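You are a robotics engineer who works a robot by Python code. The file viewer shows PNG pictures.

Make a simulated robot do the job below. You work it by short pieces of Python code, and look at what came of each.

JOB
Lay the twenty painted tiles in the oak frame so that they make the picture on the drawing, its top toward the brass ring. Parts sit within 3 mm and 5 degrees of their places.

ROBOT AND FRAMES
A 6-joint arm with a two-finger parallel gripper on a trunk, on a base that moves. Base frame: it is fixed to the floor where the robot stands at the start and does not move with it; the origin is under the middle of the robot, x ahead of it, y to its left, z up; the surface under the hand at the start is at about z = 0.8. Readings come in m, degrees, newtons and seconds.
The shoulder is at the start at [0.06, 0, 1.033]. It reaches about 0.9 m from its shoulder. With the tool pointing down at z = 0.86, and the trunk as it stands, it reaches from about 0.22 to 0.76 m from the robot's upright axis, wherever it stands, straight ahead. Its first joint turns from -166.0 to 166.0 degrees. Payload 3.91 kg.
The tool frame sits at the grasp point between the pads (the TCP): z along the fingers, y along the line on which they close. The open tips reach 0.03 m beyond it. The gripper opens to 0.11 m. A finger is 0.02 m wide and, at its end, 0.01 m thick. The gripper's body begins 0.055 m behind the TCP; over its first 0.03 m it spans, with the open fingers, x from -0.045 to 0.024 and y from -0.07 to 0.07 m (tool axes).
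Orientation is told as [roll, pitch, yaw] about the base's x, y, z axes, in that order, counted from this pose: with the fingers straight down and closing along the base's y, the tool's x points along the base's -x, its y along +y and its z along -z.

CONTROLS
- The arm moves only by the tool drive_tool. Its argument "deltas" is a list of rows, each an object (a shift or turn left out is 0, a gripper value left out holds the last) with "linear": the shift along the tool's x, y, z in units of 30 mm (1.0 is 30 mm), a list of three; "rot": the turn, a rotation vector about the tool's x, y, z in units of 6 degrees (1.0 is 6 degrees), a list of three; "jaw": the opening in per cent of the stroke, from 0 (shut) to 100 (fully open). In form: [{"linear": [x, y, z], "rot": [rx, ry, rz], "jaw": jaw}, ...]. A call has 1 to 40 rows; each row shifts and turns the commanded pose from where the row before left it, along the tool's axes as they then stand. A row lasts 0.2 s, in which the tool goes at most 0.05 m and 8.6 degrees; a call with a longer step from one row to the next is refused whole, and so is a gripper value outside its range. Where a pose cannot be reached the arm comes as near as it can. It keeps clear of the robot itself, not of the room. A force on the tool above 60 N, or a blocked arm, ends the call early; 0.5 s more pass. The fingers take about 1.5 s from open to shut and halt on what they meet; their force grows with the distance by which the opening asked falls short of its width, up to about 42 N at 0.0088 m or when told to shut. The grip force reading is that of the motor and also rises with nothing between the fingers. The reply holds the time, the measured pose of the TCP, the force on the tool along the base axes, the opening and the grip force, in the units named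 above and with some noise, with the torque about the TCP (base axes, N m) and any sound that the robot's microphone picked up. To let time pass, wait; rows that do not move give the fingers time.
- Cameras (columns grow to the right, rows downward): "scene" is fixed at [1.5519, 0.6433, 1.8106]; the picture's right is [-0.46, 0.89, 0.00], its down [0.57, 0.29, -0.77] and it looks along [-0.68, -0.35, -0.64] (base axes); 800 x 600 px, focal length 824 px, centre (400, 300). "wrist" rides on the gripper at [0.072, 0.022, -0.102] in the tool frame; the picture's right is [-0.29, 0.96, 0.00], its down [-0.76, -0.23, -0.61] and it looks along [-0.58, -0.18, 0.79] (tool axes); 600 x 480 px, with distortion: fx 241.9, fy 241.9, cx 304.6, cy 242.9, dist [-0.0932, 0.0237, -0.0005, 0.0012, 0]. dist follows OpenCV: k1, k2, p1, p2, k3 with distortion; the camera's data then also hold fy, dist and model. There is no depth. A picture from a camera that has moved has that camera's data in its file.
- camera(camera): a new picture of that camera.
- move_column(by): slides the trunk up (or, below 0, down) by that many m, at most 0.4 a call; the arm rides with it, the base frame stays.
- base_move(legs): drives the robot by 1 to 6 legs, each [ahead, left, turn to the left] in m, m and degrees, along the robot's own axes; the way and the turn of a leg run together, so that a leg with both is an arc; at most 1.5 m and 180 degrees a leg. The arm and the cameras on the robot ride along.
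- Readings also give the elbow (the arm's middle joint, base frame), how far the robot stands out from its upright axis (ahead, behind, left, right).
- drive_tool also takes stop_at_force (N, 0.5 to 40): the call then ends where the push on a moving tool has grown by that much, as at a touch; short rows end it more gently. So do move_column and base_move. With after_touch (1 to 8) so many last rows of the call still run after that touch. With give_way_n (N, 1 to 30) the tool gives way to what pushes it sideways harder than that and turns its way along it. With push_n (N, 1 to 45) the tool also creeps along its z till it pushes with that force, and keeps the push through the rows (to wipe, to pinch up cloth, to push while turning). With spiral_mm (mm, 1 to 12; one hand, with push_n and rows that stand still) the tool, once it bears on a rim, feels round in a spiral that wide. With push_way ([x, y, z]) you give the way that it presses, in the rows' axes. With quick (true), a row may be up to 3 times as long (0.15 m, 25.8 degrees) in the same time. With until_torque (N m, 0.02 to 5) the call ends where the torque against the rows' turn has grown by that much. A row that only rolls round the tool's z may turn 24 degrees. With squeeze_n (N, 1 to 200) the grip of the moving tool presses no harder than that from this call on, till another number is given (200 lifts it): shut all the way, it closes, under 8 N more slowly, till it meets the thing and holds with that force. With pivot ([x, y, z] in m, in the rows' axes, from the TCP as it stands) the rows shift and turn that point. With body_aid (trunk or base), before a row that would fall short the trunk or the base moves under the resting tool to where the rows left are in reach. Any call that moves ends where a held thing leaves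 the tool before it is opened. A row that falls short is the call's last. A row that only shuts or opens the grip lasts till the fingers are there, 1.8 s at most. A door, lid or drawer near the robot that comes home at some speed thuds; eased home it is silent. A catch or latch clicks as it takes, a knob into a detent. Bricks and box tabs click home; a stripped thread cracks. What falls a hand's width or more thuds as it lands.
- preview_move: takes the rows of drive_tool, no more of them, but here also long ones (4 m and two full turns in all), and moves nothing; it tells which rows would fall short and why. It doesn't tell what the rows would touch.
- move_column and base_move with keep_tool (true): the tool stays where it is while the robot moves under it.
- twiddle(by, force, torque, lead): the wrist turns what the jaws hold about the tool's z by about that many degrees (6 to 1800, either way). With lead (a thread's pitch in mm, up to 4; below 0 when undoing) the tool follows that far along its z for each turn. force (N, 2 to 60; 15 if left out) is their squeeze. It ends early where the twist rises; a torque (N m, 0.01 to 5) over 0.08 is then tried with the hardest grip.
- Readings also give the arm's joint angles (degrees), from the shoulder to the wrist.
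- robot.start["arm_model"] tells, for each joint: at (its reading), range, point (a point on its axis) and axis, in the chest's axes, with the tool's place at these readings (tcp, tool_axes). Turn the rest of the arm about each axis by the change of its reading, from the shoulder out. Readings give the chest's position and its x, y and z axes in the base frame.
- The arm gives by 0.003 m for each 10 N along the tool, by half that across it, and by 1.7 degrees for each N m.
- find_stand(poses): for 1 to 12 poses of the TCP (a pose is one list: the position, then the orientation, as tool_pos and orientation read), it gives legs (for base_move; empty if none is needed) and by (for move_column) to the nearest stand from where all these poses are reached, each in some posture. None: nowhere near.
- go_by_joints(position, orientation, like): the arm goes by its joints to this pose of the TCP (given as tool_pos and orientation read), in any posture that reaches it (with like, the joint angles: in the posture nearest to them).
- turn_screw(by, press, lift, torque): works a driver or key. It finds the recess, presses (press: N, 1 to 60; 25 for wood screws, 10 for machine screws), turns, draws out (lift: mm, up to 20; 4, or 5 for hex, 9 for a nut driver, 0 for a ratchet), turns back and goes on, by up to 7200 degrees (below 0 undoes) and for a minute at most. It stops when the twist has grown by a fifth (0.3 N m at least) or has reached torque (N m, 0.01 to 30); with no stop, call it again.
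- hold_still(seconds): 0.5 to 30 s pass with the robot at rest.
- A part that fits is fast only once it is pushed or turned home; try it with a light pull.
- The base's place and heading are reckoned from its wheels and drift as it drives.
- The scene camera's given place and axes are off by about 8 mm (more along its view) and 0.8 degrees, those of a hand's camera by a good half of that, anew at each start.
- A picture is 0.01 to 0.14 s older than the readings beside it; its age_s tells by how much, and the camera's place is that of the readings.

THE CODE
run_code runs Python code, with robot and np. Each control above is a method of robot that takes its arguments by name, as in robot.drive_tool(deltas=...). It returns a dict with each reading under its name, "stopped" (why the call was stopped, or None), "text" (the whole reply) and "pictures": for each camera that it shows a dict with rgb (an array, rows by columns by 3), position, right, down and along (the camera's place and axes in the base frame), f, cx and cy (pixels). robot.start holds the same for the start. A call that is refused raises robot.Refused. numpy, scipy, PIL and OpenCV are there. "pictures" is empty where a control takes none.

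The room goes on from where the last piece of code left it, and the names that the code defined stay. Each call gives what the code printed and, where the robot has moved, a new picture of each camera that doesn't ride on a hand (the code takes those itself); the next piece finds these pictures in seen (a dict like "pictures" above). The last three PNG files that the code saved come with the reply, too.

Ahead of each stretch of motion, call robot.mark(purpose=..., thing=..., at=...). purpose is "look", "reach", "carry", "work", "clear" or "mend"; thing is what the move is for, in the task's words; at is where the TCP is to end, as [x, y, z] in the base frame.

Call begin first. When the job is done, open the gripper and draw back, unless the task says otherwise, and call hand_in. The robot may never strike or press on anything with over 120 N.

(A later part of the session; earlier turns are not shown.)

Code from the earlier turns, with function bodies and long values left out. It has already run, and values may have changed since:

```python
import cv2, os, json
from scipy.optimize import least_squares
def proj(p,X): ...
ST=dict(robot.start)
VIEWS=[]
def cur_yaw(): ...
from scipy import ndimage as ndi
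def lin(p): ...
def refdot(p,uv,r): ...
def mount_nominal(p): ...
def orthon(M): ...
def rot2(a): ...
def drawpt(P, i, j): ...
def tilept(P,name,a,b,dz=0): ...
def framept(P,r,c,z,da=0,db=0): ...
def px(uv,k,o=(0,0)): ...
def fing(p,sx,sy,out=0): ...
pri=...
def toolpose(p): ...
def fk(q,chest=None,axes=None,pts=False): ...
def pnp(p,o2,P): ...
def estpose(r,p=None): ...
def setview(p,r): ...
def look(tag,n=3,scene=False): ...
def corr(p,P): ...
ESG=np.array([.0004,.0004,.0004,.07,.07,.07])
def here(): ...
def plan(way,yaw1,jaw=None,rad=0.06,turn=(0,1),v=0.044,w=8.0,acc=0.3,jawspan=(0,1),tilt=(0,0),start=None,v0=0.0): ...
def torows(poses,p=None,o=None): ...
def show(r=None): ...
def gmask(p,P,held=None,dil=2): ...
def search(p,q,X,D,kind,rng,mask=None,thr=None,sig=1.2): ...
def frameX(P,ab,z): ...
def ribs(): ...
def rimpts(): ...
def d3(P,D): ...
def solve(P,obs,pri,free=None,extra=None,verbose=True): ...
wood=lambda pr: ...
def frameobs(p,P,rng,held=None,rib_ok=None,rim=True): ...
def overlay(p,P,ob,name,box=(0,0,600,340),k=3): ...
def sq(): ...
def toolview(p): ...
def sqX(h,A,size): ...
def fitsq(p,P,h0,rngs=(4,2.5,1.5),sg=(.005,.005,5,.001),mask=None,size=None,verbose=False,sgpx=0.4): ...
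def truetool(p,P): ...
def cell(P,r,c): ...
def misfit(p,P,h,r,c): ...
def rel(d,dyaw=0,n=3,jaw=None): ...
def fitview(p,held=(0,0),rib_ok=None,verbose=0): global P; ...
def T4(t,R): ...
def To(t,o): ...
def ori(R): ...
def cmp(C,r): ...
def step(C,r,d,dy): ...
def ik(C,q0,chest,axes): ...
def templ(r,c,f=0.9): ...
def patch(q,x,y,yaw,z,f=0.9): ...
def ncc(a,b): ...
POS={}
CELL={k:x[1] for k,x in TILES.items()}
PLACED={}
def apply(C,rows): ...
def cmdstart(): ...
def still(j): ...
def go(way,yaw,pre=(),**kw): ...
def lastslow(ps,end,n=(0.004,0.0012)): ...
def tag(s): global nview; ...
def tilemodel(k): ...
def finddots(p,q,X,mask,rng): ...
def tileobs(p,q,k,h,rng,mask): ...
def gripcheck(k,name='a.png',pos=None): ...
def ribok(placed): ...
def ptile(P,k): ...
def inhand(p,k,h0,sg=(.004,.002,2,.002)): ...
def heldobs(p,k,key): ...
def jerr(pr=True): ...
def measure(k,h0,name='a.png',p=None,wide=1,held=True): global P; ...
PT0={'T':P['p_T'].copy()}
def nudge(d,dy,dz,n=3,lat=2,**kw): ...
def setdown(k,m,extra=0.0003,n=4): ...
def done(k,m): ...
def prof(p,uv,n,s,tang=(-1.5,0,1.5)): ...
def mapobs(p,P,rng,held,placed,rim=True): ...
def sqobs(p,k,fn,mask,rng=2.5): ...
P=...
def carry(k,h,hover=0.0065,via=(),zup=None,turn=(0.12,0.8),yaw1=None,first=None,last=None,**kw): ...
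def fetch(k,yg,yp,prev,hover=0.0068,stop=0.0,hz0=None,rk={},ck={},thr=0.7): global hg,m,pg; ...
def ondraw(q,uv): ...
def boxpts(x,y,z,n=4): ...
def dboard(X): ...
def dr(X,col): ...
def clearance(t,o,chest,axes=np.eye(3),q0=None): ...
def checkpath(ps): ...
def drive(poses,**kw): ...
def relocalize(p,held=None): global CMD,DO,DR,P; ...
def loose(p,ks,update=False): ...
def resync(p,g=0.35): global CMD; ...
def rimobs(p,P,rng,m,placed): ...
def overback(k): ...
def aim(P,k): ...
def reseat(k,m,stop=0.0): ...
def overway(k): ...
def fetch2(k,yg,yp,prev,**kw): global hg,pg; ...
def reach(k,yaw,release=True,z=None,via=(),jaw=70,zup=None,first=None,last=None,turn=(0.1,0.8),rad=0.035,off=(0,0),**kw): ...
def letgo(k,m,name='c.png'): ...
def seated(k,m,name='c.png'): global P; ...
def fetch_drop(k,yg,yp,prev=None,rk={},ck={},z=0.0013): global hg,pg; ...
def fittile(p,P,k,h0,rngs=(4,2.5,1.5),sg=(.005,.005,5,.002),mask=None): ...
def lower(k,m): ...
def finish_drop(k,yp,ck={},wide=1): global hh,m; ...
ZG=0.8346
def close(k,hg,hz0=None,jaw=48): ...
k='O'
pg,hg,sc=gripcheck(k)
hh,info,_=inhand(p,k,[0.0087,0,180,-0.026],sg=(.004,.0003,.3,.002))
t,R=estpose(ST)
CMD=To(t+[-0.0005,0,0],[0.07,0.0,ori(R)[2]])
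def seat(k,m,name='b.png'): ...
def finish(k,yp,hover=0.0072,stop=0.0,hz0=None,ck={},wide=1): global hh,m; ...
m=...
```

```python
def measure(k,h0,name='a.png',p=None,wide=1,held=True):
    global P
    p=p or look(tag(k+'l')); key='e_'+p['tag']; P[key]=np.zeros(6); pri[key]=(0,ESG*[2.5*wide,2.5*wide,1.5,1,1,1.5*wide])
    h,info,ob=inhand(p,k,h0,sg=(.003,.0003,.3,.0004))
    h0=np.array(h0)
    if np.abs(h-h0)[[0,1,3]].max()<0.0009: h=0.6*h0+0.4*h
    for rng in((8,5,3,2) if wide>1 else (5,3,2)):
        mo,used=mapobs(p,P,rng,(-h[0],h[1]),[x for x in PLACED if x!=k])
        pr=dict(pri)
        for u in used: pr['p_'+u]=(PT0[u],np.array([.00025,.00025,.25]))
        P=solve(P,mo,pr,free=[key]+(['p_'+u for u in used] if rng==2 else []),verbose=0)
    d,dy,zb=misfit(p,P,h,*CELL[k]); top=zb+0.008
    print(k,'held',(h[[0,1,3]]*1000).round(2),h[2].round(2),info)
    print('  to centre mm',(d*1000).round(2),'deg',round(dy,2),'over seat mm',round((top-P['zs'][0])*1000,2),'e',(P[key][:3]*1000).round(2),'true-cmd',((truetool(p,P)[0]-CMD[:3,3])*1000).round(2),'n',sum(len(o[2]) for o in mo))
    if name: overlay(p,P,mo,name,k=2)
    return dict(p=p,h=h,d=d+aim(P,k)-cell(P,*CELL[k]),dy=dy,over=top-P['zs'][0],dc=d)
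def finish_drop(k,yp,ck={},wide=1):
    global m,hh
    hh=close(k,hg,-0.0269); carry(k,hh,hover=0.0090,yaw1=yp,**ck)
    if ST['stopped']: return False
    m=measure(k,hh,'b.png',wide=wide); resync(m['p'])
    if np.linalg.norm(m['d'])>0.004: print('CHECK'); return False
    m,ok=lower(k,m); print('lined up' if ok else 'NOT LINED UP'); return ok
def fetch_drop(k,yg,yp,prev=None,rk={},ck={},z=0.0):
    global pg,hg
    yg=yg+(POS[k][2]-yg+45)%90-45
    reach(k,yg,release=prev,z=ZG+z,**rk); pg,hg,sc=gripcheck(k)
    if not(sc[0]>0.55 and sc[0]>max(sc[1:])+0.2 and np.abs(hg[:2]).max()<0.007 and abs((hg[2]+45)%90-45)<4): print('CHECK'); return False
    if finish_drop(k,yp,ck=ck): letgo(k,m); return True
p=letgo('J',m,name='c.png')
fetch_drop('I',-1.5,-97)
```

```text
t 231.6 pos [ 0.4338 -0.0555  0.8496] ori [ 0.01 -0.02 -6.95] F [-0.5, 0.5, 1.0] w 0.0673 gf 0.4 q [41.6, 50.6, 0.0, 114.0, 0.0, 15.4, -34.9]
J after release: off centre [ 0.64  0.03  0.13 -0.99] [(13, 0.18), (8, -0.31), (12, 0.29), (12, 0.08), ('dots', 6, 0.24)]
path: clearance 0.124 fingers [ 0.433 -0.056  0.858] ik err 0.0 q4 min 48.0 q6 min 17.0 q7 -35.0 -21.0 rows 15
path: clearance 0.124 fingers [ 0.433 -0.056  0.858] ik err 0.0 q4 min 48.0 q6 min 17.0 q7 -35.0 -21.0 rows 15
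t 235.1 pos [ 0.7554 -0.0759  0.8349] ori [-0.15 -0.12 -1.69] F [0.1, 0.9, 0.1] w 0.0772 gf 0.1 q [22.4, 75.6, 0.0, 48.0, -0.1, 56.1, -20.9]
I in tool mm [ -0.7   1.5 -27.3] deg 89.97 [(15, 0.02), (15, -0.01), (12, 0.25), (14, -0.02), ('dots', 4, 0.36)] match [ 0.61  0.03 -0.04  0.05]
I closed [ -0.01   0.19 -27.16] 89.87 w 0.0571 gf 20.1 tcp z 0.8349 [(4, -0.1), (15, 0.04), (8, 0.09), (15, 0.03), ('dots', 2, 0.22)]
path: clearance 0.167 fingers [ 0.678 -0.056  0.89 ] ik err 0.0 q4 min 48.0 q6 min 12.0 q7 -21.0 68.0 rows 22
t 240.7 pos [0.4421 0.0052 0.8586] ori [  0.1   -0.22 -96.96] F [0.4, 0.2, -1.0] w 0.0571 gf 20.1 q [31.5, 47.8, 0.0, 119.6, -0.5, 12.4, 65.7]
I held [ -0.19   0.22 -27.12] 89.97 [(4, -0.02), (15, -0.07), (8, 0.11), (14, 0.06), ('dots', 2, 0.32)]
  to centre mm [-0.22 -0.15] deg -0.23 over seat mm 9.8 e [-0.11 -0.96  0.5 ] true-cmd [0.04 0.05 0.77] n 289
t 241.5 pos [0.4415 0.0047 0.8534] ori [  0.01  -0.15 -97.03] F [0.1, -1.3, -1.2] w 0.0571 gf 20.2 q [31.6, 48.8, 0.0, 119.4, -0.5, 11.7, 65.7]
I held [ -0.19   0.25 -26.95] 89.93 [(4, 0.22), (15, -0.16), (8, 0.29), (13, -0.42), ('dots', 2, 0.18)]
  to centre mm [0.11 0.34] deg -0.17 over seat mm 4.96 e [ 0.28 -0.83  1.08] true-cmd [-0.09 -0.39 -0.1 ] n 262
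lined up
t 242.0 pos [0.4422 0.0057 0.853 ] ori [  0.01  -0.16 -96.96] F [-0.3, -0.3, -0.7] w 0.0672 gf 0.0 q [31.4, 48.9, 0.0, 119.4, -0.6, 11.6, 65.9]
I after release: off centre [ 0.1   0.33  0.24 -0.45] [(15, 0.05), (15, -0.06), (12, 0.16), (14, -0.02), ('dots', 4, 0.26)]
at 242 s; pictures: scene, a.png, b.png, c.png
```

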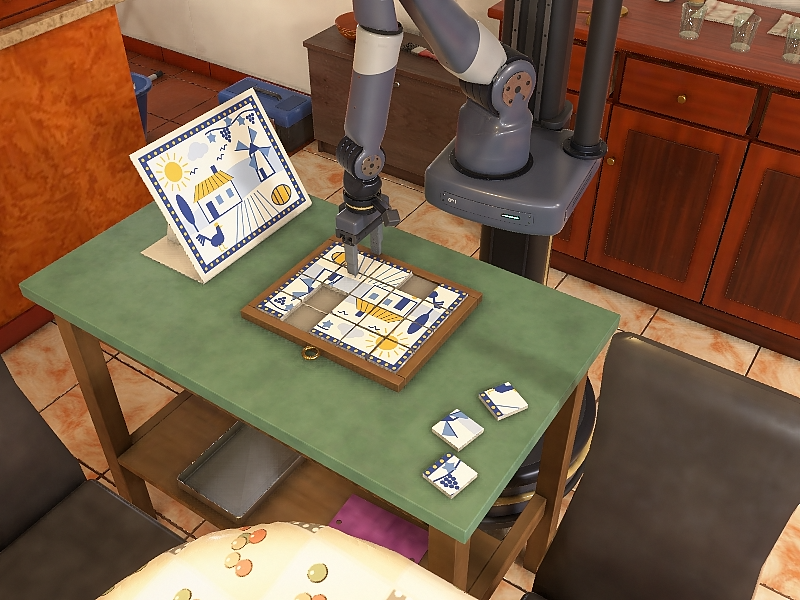

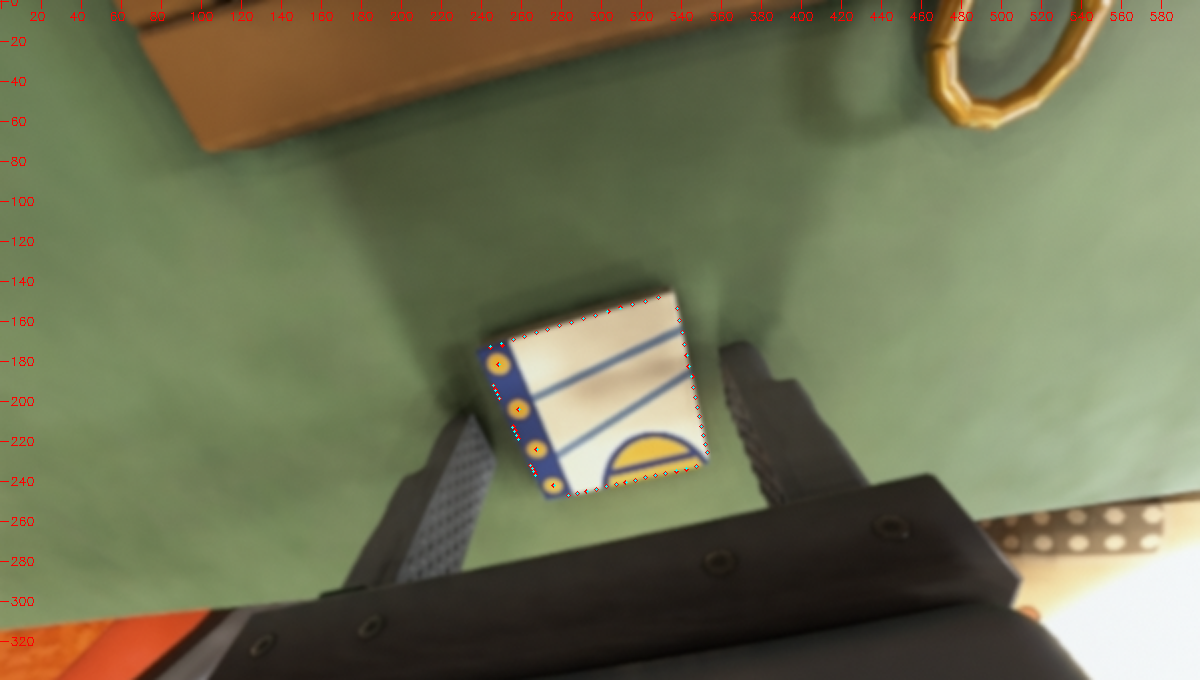

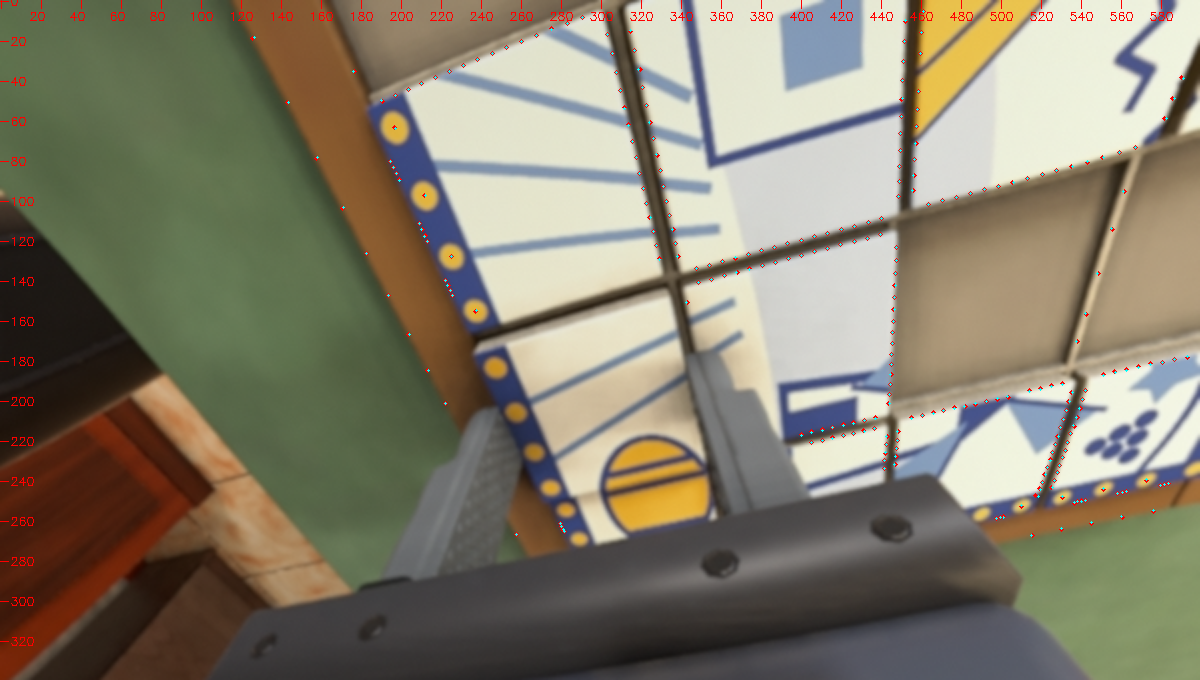

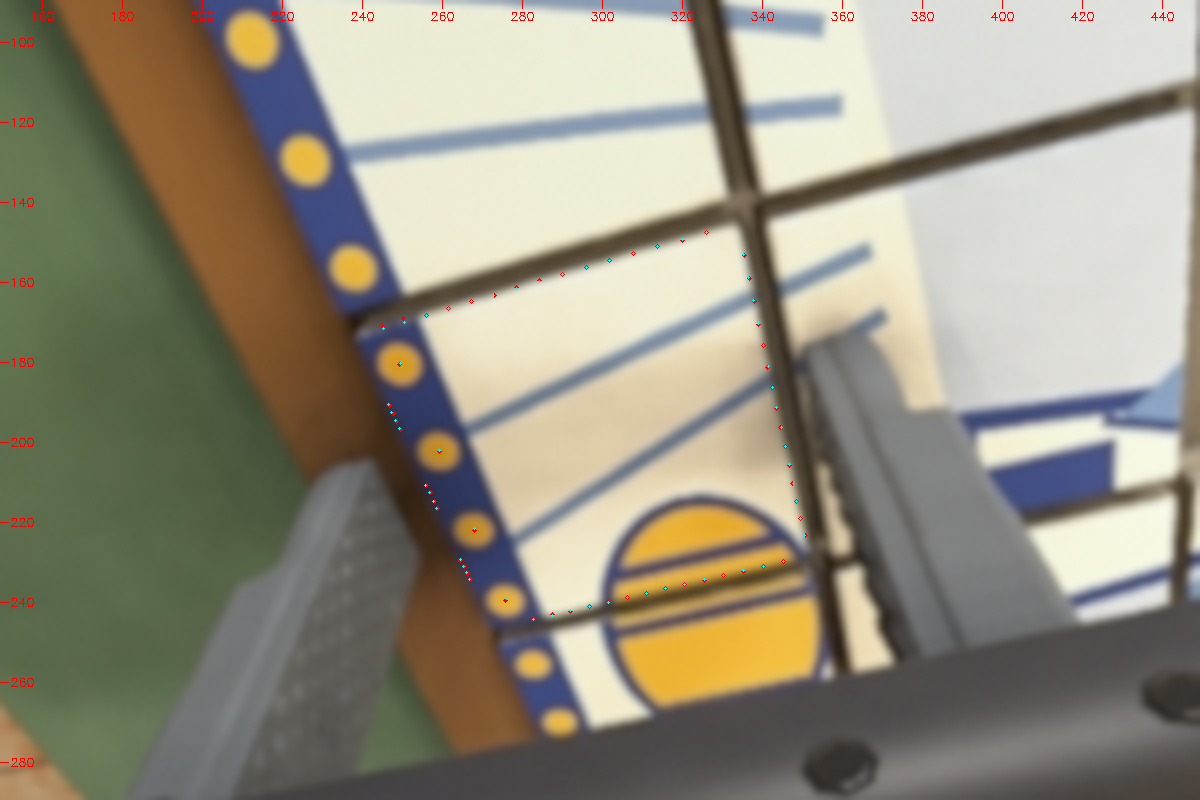

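```python
print(POS['A'])
if fetch('A',-18.8,83,None,hover=0.0080,thr=0.5): letgo('A',m)
```

```text
[   0.8223345     0.34986446 -109.24127246]
path: clearance 0.202 tile [0.442 0.004 0.863] ik err 0.0 q4 min 28.0 q6 min 13.0 q7 33.0 72.0 rows 20
path: clearance 0.202 tile [0.442 0.004 0.863] ik err 0.0 q4 min 28.0 q6 min 13.0 q7 33.0 72.0 rows 20
t 246.9 pos [0.8239 0.3513 0.8343] ori [ -0.05  -0.14 -19.16] F [0.0, -0.4, 0.0] w 0.0774 gf 0.1 q [-17.1, 84.1, 0.0, 28.9, -0.1, 66.8, 36.1]
A in tool mm [  1.1   1.4 -26. ] deg -89.93 [(12, 0.28), (15, 0.11), (14, 0.01), (13, 0.05), ('dots', 4, 0.23)] match [ 0.86 -0.25  0.11 -0.27]
A closed [  1.18   0.11 -25.88] -90.07 w 0.0574 gf 20.7 tcp z 0.8335 [(6, -0.11), (15, 0.1), (3, -0.17), (13, 0.02), ('dots', 2, 0.11)]
path: clearance 0.194 cam [ 0.625 -0.02   0.856] ik err 0.0 q4 min 30.0 q6 min 36.0 q7 -106.0 36.0 rows 24
t 254.1 pos [ 0.6262 -0.0188  0.8551] ori [-0.19  0.26 82.74] F [-0.2, 0.0, -0.9] w 0.0574 gf 20.5 q [22.1, 58.1, 0.0, 85.7, -0.3, 35.9, -104.8]
A held [  1.26   0.02 -25.98] -90.06 [(6, -0.06), (7, 0.15), (3, 0.15), (14, 0.01), ('dots', 2, 0.13)]
  to centre mm [-1.31 -0.68] deg 0.04 over seat mm 7.62 e [-0.43 -0.54  0.92] true-cmd [ 1.1   0.82 -0.28] n 342
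A held [  2.33  -0.11 -25.55] -90.07 [(5, 0.29), (10, -0.16), (3, 0.15), (2, -0.58), ('dots', 2, 1.0)]
  to centre mm [ 0.19 -1.66] deg 0.07 over seat mm 5.59 e [-1.19  0.07  0.86] true-cmd [-0.22  0.95 -0.42] n 336
still off
NOT SEATED
at 255 s; pictures: scene, a.png, b.png
```

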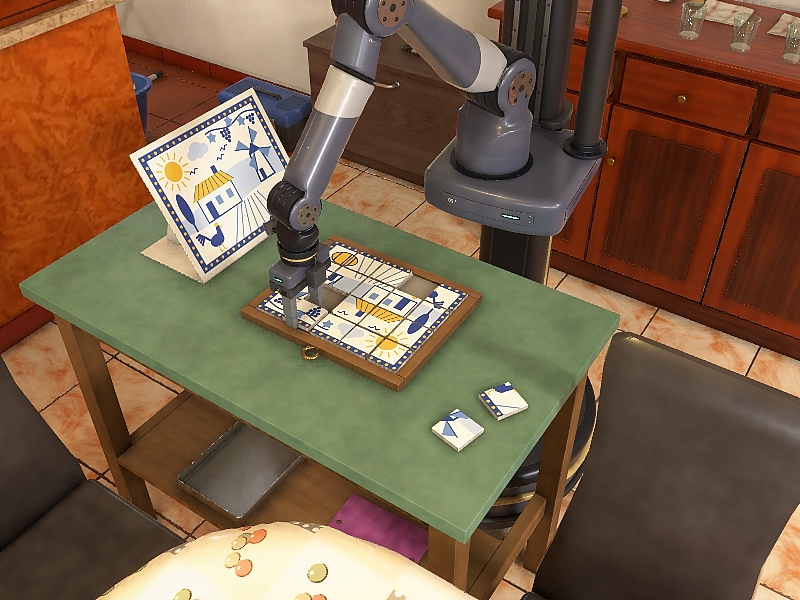

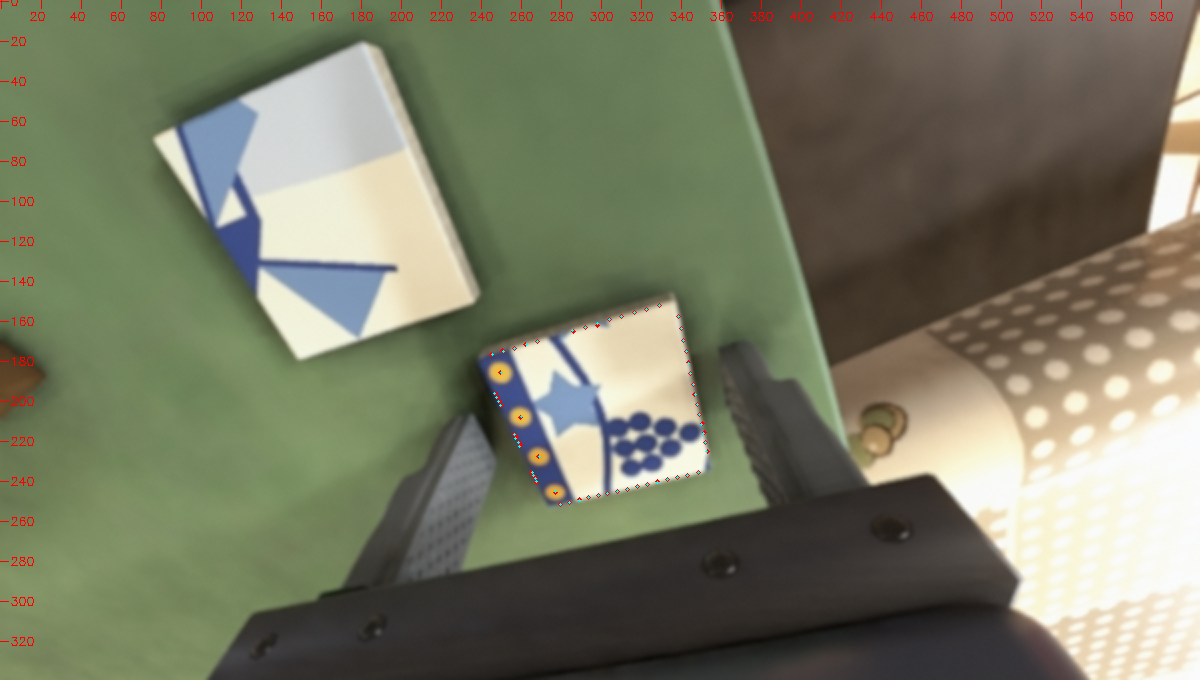

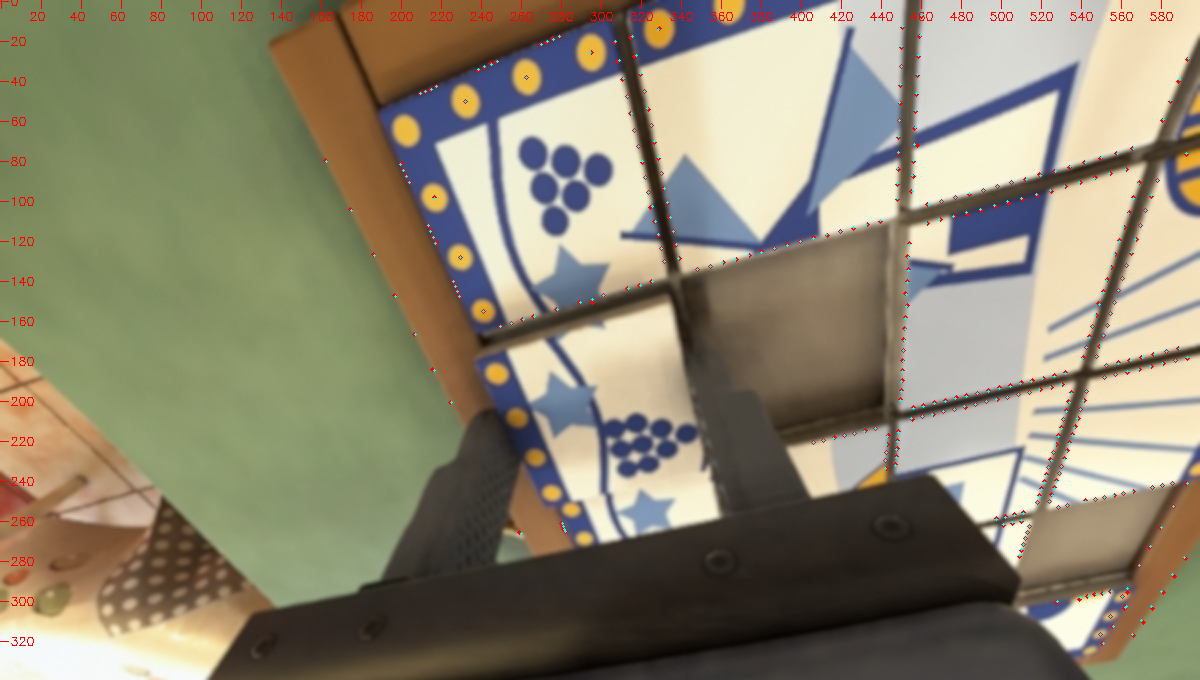

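```python
def slip(p,ref,h):
    q=corr(toolview(p),P); a=sqX(h,np.array([[-.8,-.8],[.8,-.8],[.8,.8],[-.8,.8]]),0.058); mk=np.zeros((480,600),np.uint8)
    cv2.fillConvexPoly(mk,np.round(proj(q,a)).astype(np.int32),1); mk&=1-gmask(toolview(p),P,dil=1)
    def hp(x):
        g=np.log(x['rgb'].astype(np.float32).mean(2)+10); return cv2.GaussianBlur(g,(0,0),0.8)-cv2.GaussianBlur(g,(0,0),2.5)
    A_,B_=hp(ref),hp(p); vv,uu=np.nonzero(mk)
    r=least_squares(lambda d:ndi.map_coordinates(B_,[vv+d[1],uu+d[0]],order=1)-A_[vv,uu],[0.01,0.01],diff_step=None,x_scale=1,loss='soft_l1',f_scale=0.02)
    return r.x
def measure(k,h0,name='a.png',p=None,wide=1,held=True):
    global P
    p=p or look(tag(k+'l')); key='e_'+p['tag']; P[key]=np.zeros(6); pri[key]=(0,ESG*[2.5*wide,2.5*wide,1.5,1,1,1.5*wide])
    ref=[x for x in VIEWS if x['tag'].startswith(k+'c')][-1]; s=slip(p,ref,h0); h=np.array(h0)
    if np.abs(s).max()>0.5: h=inhand(p,k,h0,sg=(.003,.0003,.3,.0004))[0]
    for rng in((8,5,3,2) if wide>1 else (5,3,2)):
        mo,used=mapobs(p,P,rng,(-h[0],h[1]),[x for x in PLACED if x!=k])
        pr=dict(pri)
        for u in used: pr['p_'+u]=(PT0[u],np.array([.00025,.00025,.25]))
        P=solve(P,mo,pr,free=[key]+(['p_'+u for u in used] if rng==2 else []),verbose=0)
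    d,dy,zb=misfit(p,P,h,*CELL[k]); top=zb+0.008
    print(k,'held',(h[[0,1,3]]*1000).round(2),h[2].round(2),'slip px',s.round(2))
    print('  to centre mm',(d*1000).round(2),'deg',round(dy,2),'over seat mm',round((top-P['zs'][0])*1000,2),'e',(P[key][:3]*1000).round(2),'true-cmd',((truetool(p,P)[0]-CMD[:3,3])*1000).round(2),'n',sum(len(o[2]) for o in mo))
    if name: overlay(p,P,mo,name,k=2)
    return dict(p=p,h=h,d=d+aim(P,k)-cell(P,*CELL[k]),dy=dy,over=top-P['zs'][0],dc=d,slip=s)
loose(pg,'D',update=True)
m=measure('A',hh,None,p=m['p'])
if np.abs(m['slip']).max()<0.5 and np.linalg.norm(m['d'])<0.0012:
    m,ok=seat('A',m); print(ok)
    if ok: letgo('A',m)
```

```text
D [ 1.  -1.2 -0.7] [(15, -0.01), (0, None), (15, -0.01), (1, -0.01), ('dots', 0, 0)]
A held [  1.18   0.11 -25.88] -90.07 slip px [0.03 0.05]
  to centre mm [ 0.55 -0.56] deg 0.07 over seat mm 5.22 e [-1.19  0.07  0.83] true-cmd [-0.22  0.95 -0.46] n 323
A held [  1.18   0.11 -25.88] -90.07 slip px [0.03 0.05]
  to centre mm [-0.21 -0.01] deg 0.06 over seat mm 5.58 e [-0.46 -0.62  0.82] true-cmd [ 0.09  0.8  -0.1 ] n 323
t 256.6 pos [ 0.6247 -0.0195  0.8486] ori [-0.2   0.19 82.92] F [-0.4, 0.6, -1.5] w 0.057 gf 20.7 q [22.3, 58.9, 0.0, 85.7, -0.2, 35.1, -105.3]
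A held [  1.18   0.11 -25.88] -90.07 slip px [0.04 0.05]
  to centre mm [0.55 0.3 ] deg 0.04 over seat mm 1.44 e [-0.87 -0.62  0.81] true-cmd [-0.61  0.48 -0.38] n 313
True
t 257.3 pos [ 0.6253 -0.0192  0.8489] ori [-0.19  0.23 82.91] F [-0.6, 1.1, 0.6] w 0.0672 gf 0.1 q [22.2, 58.9, 0.0, 85.6, -0.3, 35.2, -105.1]
A after release: off centre [ 0.48 -0.29  0.08 -0.8 ] [(12, -0.03), (14, 0.03), (15, 0.04), (14, -0.02), ('dots', 4, 0.18)]
at 257 s; pictures: scene, b.png, c.png
```

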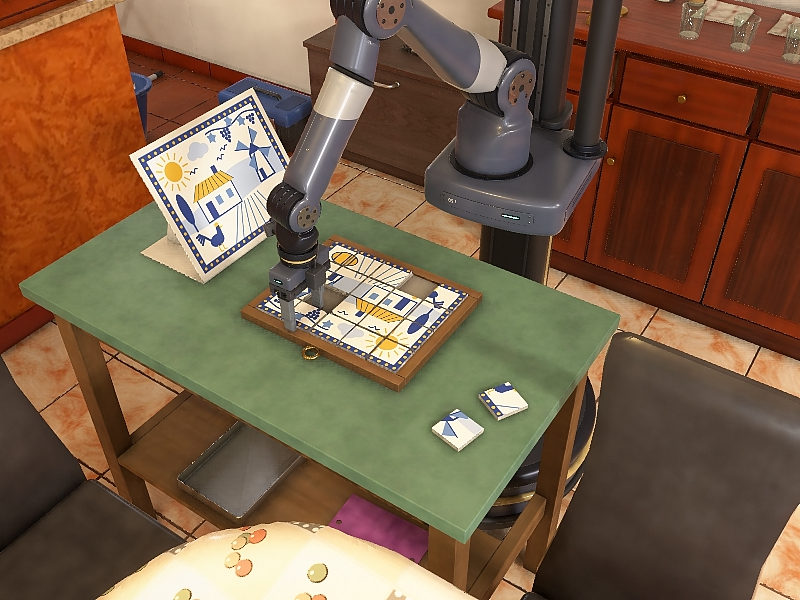

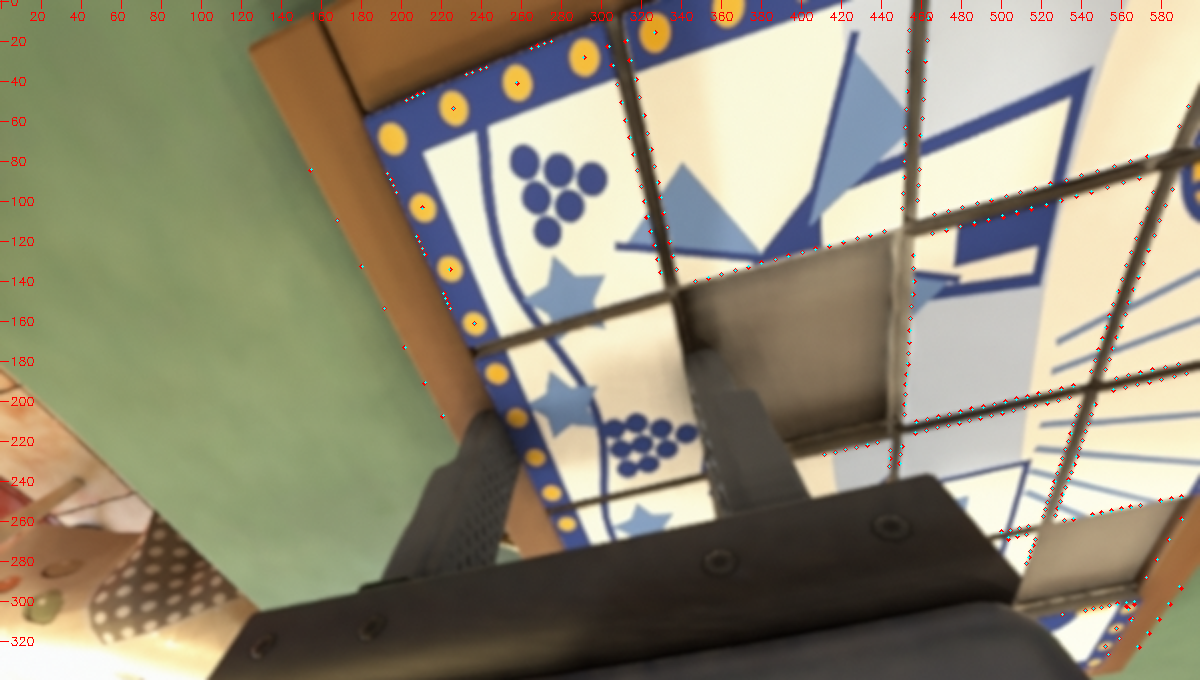

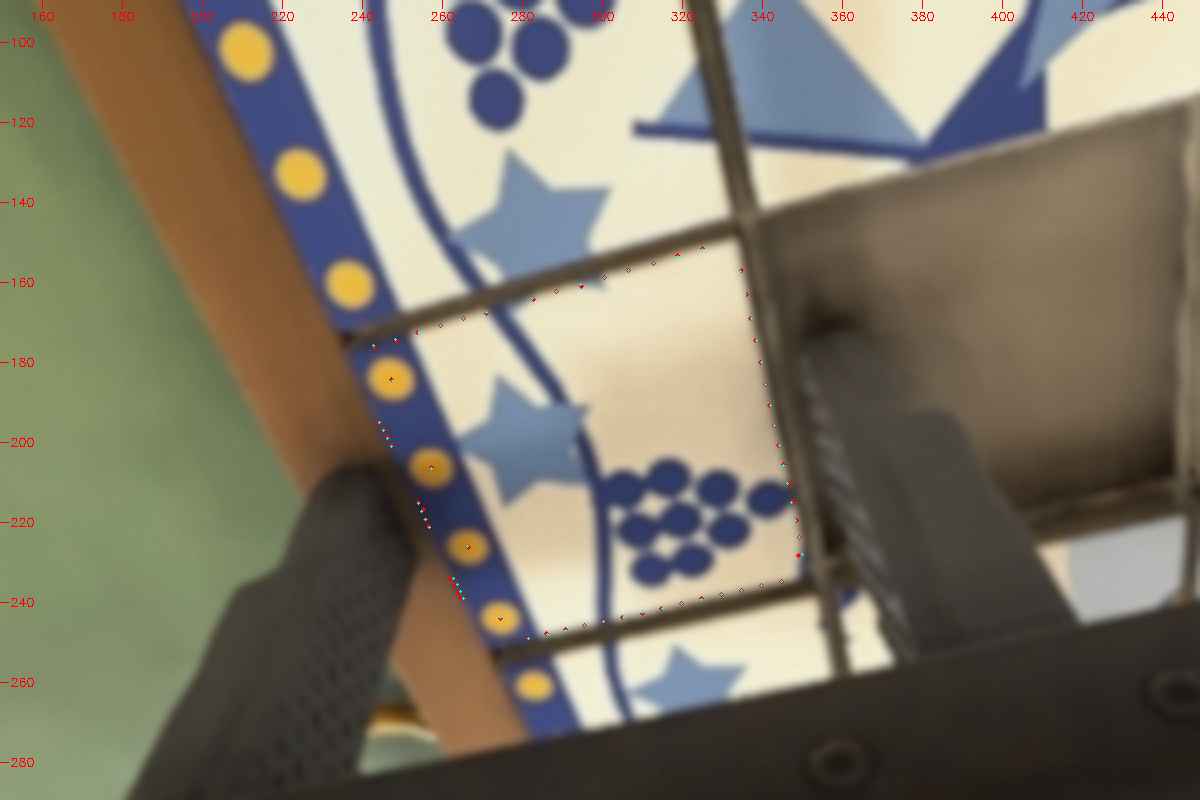

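```python
print(POS['D'],POS['E'])
fetch_drop('D',70.7,83)
```

```text
[  0.73769393   0.32303306 -20.08805356] [  0.6486785    0.36784111 143.99136649]
path: clearance 0.195 cam [ 0.625 -0.021  0.859] ik err 0.0 q4 min 60.0 q6 min 37.0 q7 -105.0 -53.0 rows 16
path: clearance 0.195 cam [ 0.625 -0.021  0.859] ik err 0.0 q4 min 60.0 q6 min 37.0 q7 -105.0 -53.0 rows 16
t 261.0 pos [0.7376 0.3231 0.8343] ori [ 0.01 -0.04 70.2 ] F [-0.5, 1.3, 0.1] w 0.0771 gf 0.0 q [-16.9, 70.5, 0.0, 60.3, 0.1, 49.1, -53.6]
D in tool mm [  3.3   0.9 -26.2] deg -90.24 [(15, 0.0), (15, -0.01), (15, -0.02), (12, 0.0), ('dots', 0, 0)] match [ 0.85  0.07 -0.3   0.02]
D closed [  3.1   -0.08 -26.13] -89.92 w 0.0569 gf 20.4 tcp z 0.834 [(7, -0.03), (15, -0.01), (3, 0.02), (11, -0.02), ('dots', 0, 0)]
path: clearance 0.192 cam [ 0.564 -0.014  0.857] ik err 0.0 q4 min 61.0 q6 min 28.0 q7 -108.0 -53.0 rows 17
t 265.7 pos [ 0.5648 -0.0139  0.8579] ori [-0.16  0.11 82.88] F [0.6, -0.2, -0.2] w 0.0569 gf 20.0 q [24.8, 53.5, 0.0, 98.0, 0.0, 28.3, -107.9]
D held [  3.1   -0.08 -26.13] -89.92 slip px [0.02 0.05]
  to centre mm [-0.11 -0.45] deg -0.21 over seat mm 9.46 e [-1.23 -0.08  0.03] true-cmd [-0.14  0.52  0.47] n 387
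t 266.4 pos [ 0.5649 -0.0141  0.8545] ori [-0.12  0.07 82.95] F [-0.2, -0.4, -0.7] w 0.0569 gf 20.7 q [24.8, 54.0, 0.0, 97.8, 0.0, 28.0, -108.0]
D held [  3.1   -0.08 -26.13] -89.92 slip px [0.02 0.05]
  to centre mm [-0.43  0.03] deg -0.22 over seat mm 6.22 e [-1.11 -0.15  0.2 ] true-cmd [0.32 0.12 0.15] n 380
lined up
t 267.0 pos [ 0.5646 -0.0142  0.8551] ori [-0.13  0.1  82.88] F [0.1, 1.1, 0.1] w 0.0672 gf 0.0 q [24.8, 53.9, 0.0, 97.9, 0.0, 28.0, -107.9]
D after release: off centre [ 0.21  0.59  0.28 -0.82] [(15, 0.07), (15, -0.0), (15, -0.01), (14, -0.05), ('dots', 0, 0)]
at 267 s; pictures: scene, a.png, b.png, c.png
```

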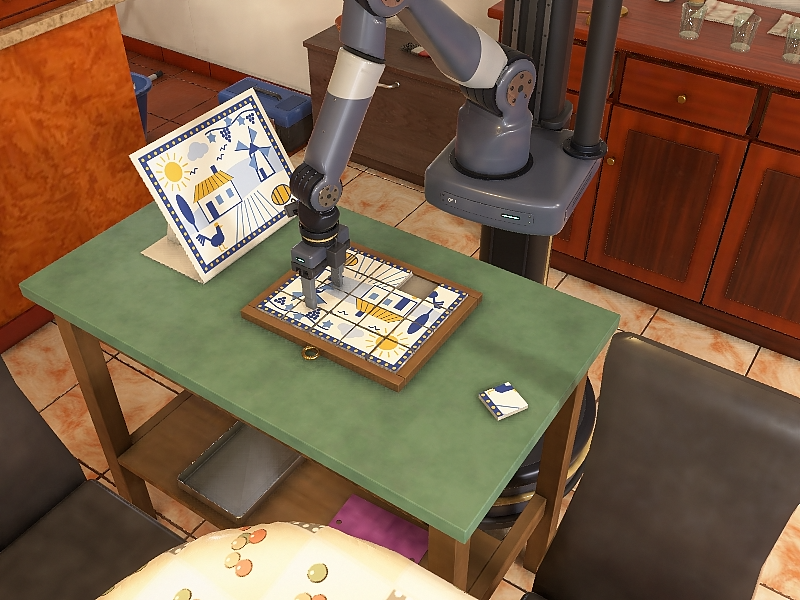

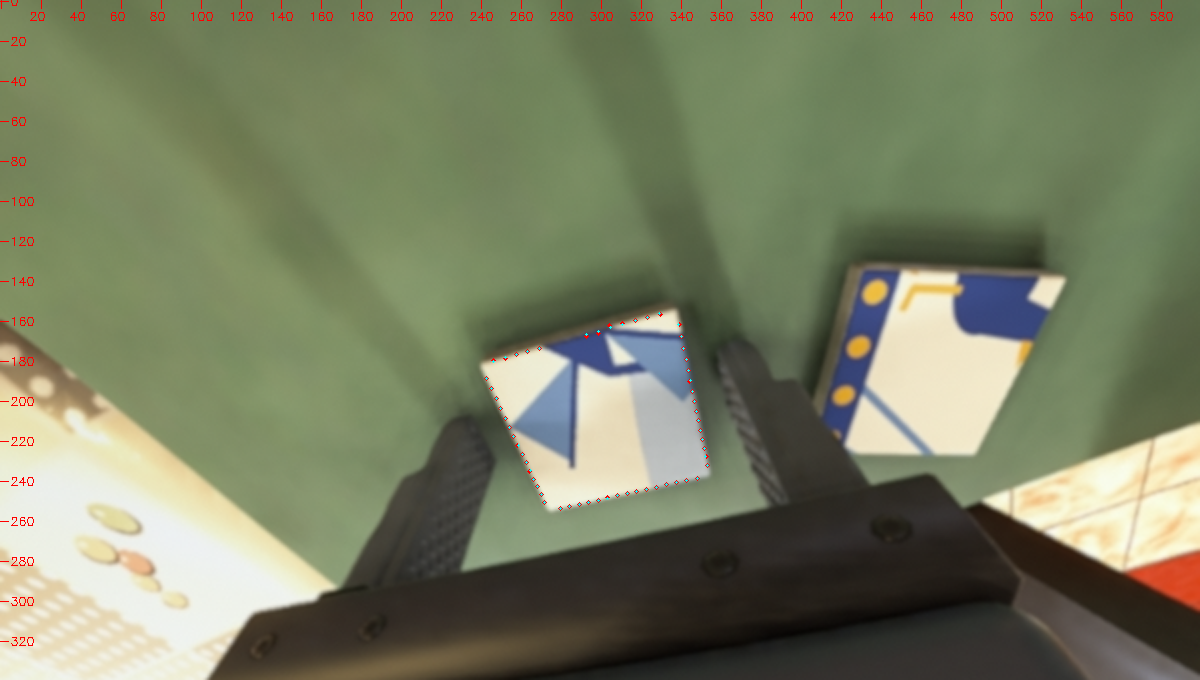

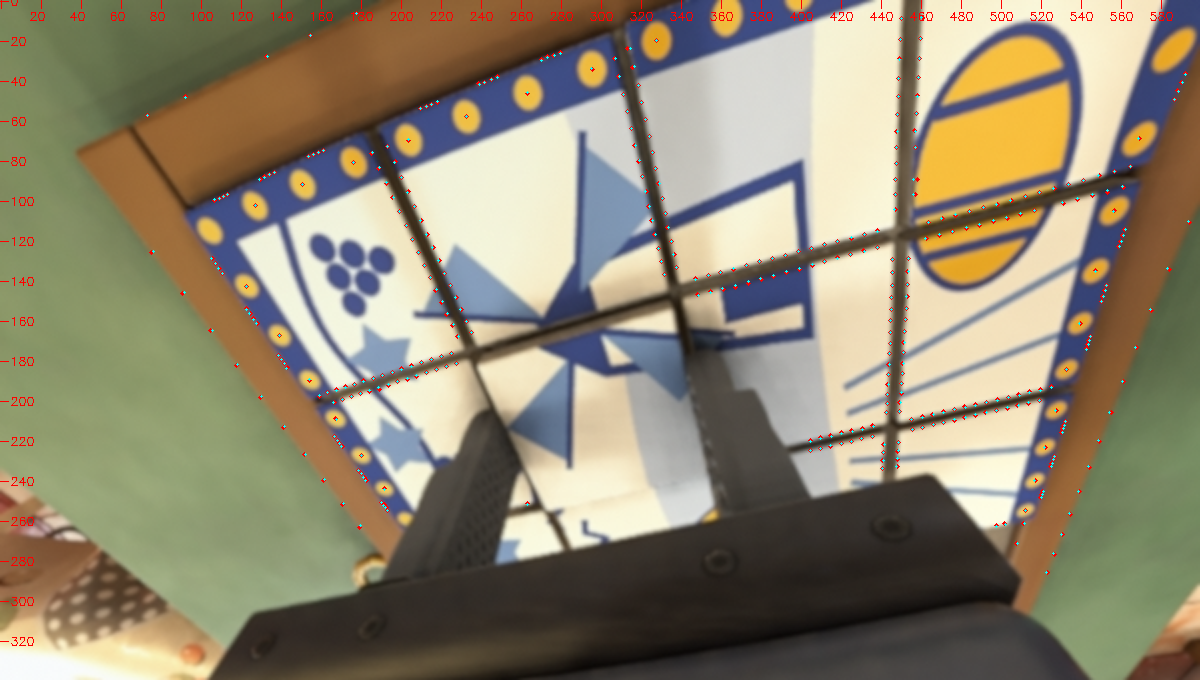

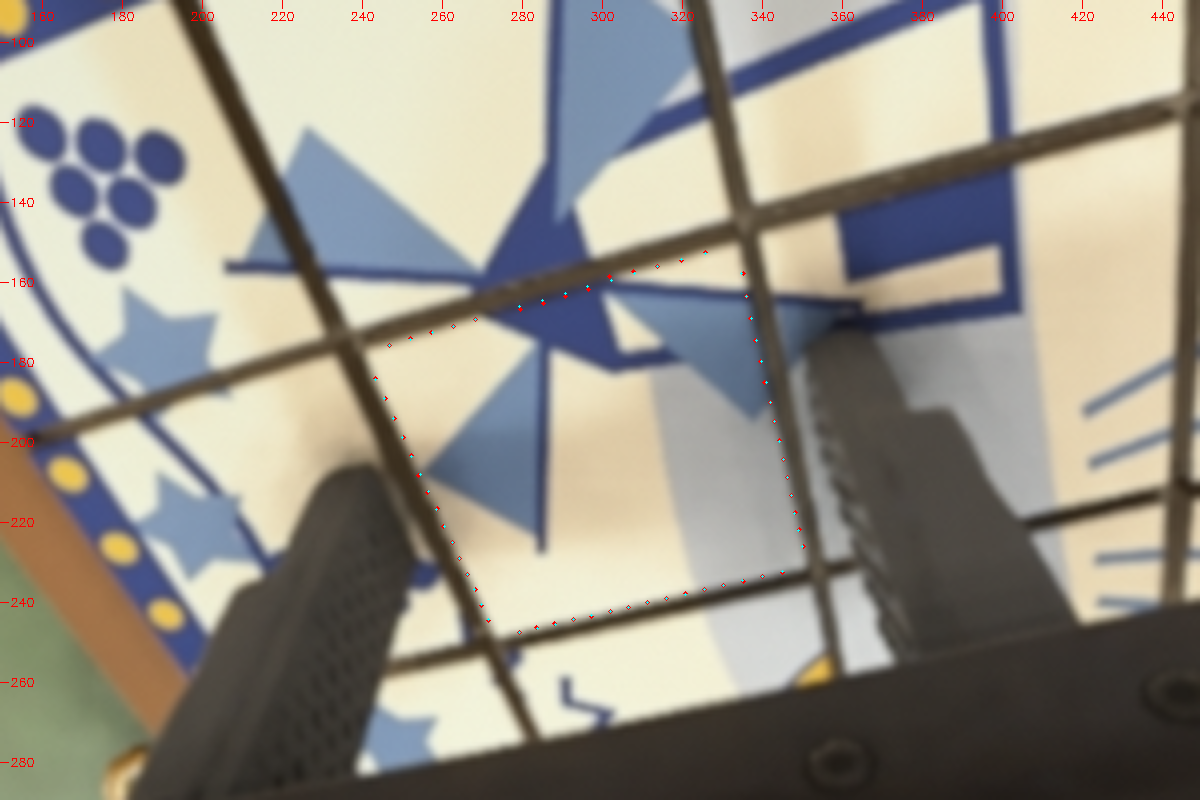

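```python
loose(pg,'E',update=True)
fetch_drop('E',54,-97)
```

```text
E [ 0.1  0.9 -0.2] [(15, 0.03), (14, 0.0), (8, -0.24), (10, -0.07), ('dots', 3, 0.25)]
path: clearance 0.195 cam [ 0.564 -0.014  0.863] ik err 0.0 q4 min 77.0 q6 min 29.0 q7 -108.0 -29.0 rows 17
path: clearance 0.195 cam [ 0.564 -0.014  0.863] ik err 0.0 q4 min 77.0 q6 min 29.0 q7 -108.0 -29.0 rows 17
t 271.3 pos [0.6498 0.3702 0.8345] ori [-0.1   0.14 53.77] F [0.1, -0.1, -0.7] w 0.0773 gf 0.1 q [-25.0, 63.7, 0.0, 77.2, -0.3, 39.1, -28.8]
E in tool mm [  0.3  -0.  -27. ] deg 90.04 [(15, 0.01), (15, -0.11), (12, 0.3), (14, -0.02), ('dots', 4, 0.13)] match [0.91 0.11 0.   0.  ]
E closed [  0.2    0.04 -26.89] 89.94 w 0.0572 gf 20.8 tcp z 0.8344 [(4, 0.09), (15, -0.07), (6, 0.12), (14, -0.03), ('dots', 2, 0.13)]
path: clearance 0.324 tile [0.458 0.126 0.858] ik err 0.0 q4 min 78.0 q6 min 8.0 q7 -29.0 98.0 rows 29
t 279.0 pos [0.4605 0.1258 0.8565] ori [ -0.03  -0.01 -97.35] F [0.2, -0.1, 0.2] w 0.0572 gf 20.7 q [7.0, 47.8, 0.0, 123.9, 0.0, 8.3, 90.1]
E held [  0.2    0.04 -26.89] 89.94 slip px [0.05 0.02]
  to centre mm [-0.49  0.86] deg 0.07 over seat mm 7.81 e [-2.02 -0.45  0.29] true-cmd [ 0.58 -0.92 -1.19] n 410
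E held [  0.2    0.04 -26.89] 89.94 slip px [0.05 0.02]
  to centre mm [0.2  0.12] deg 0.08 over seat mm 7.29 e [-1.54 -0.18  0.67] true-cmd [ 0.09 -0.49 -0.29] n 399
t 280.3 pos [0.4582 0.1267 0.854 ] ori [ -0.13  -0.   -97.29] F [0.8, -0.6, -1.2] w 0.0572 gf 20.5 q [6.9, 48.3, 0.0, 124.1, 0.1, 7.7, 90.0]
E held [  0.2    0.04 -26.89] 89.94 slip px [0.04 0.02]
  to centre mm [0.75 0.29] deg 0.06 over seat mm 5.52 e [-1.11 -0.63  0.76] true-cmd [-0.49 -0.73 -0.39] n 394
lined up
t 280.9 pos [0.4591 0.1269 0.8536] ori [ -0.12  -0.02 -97.29] F [-0.1, 0.1, 0.8] w 0.0674 gf 0.0 q [6.8, 48.4, 0.0, 123.9, -0.1, 7.8, 90.3]
E after release: off centre [-0.36 -0.09  0.1  -0.28] [(15, 0.04), (13, -0.16), (12, 0.27), (12, -0.03), ('dots', 4, 0.28)]
at 281 s; pictures: scene, a.png, b.png, c.png
```

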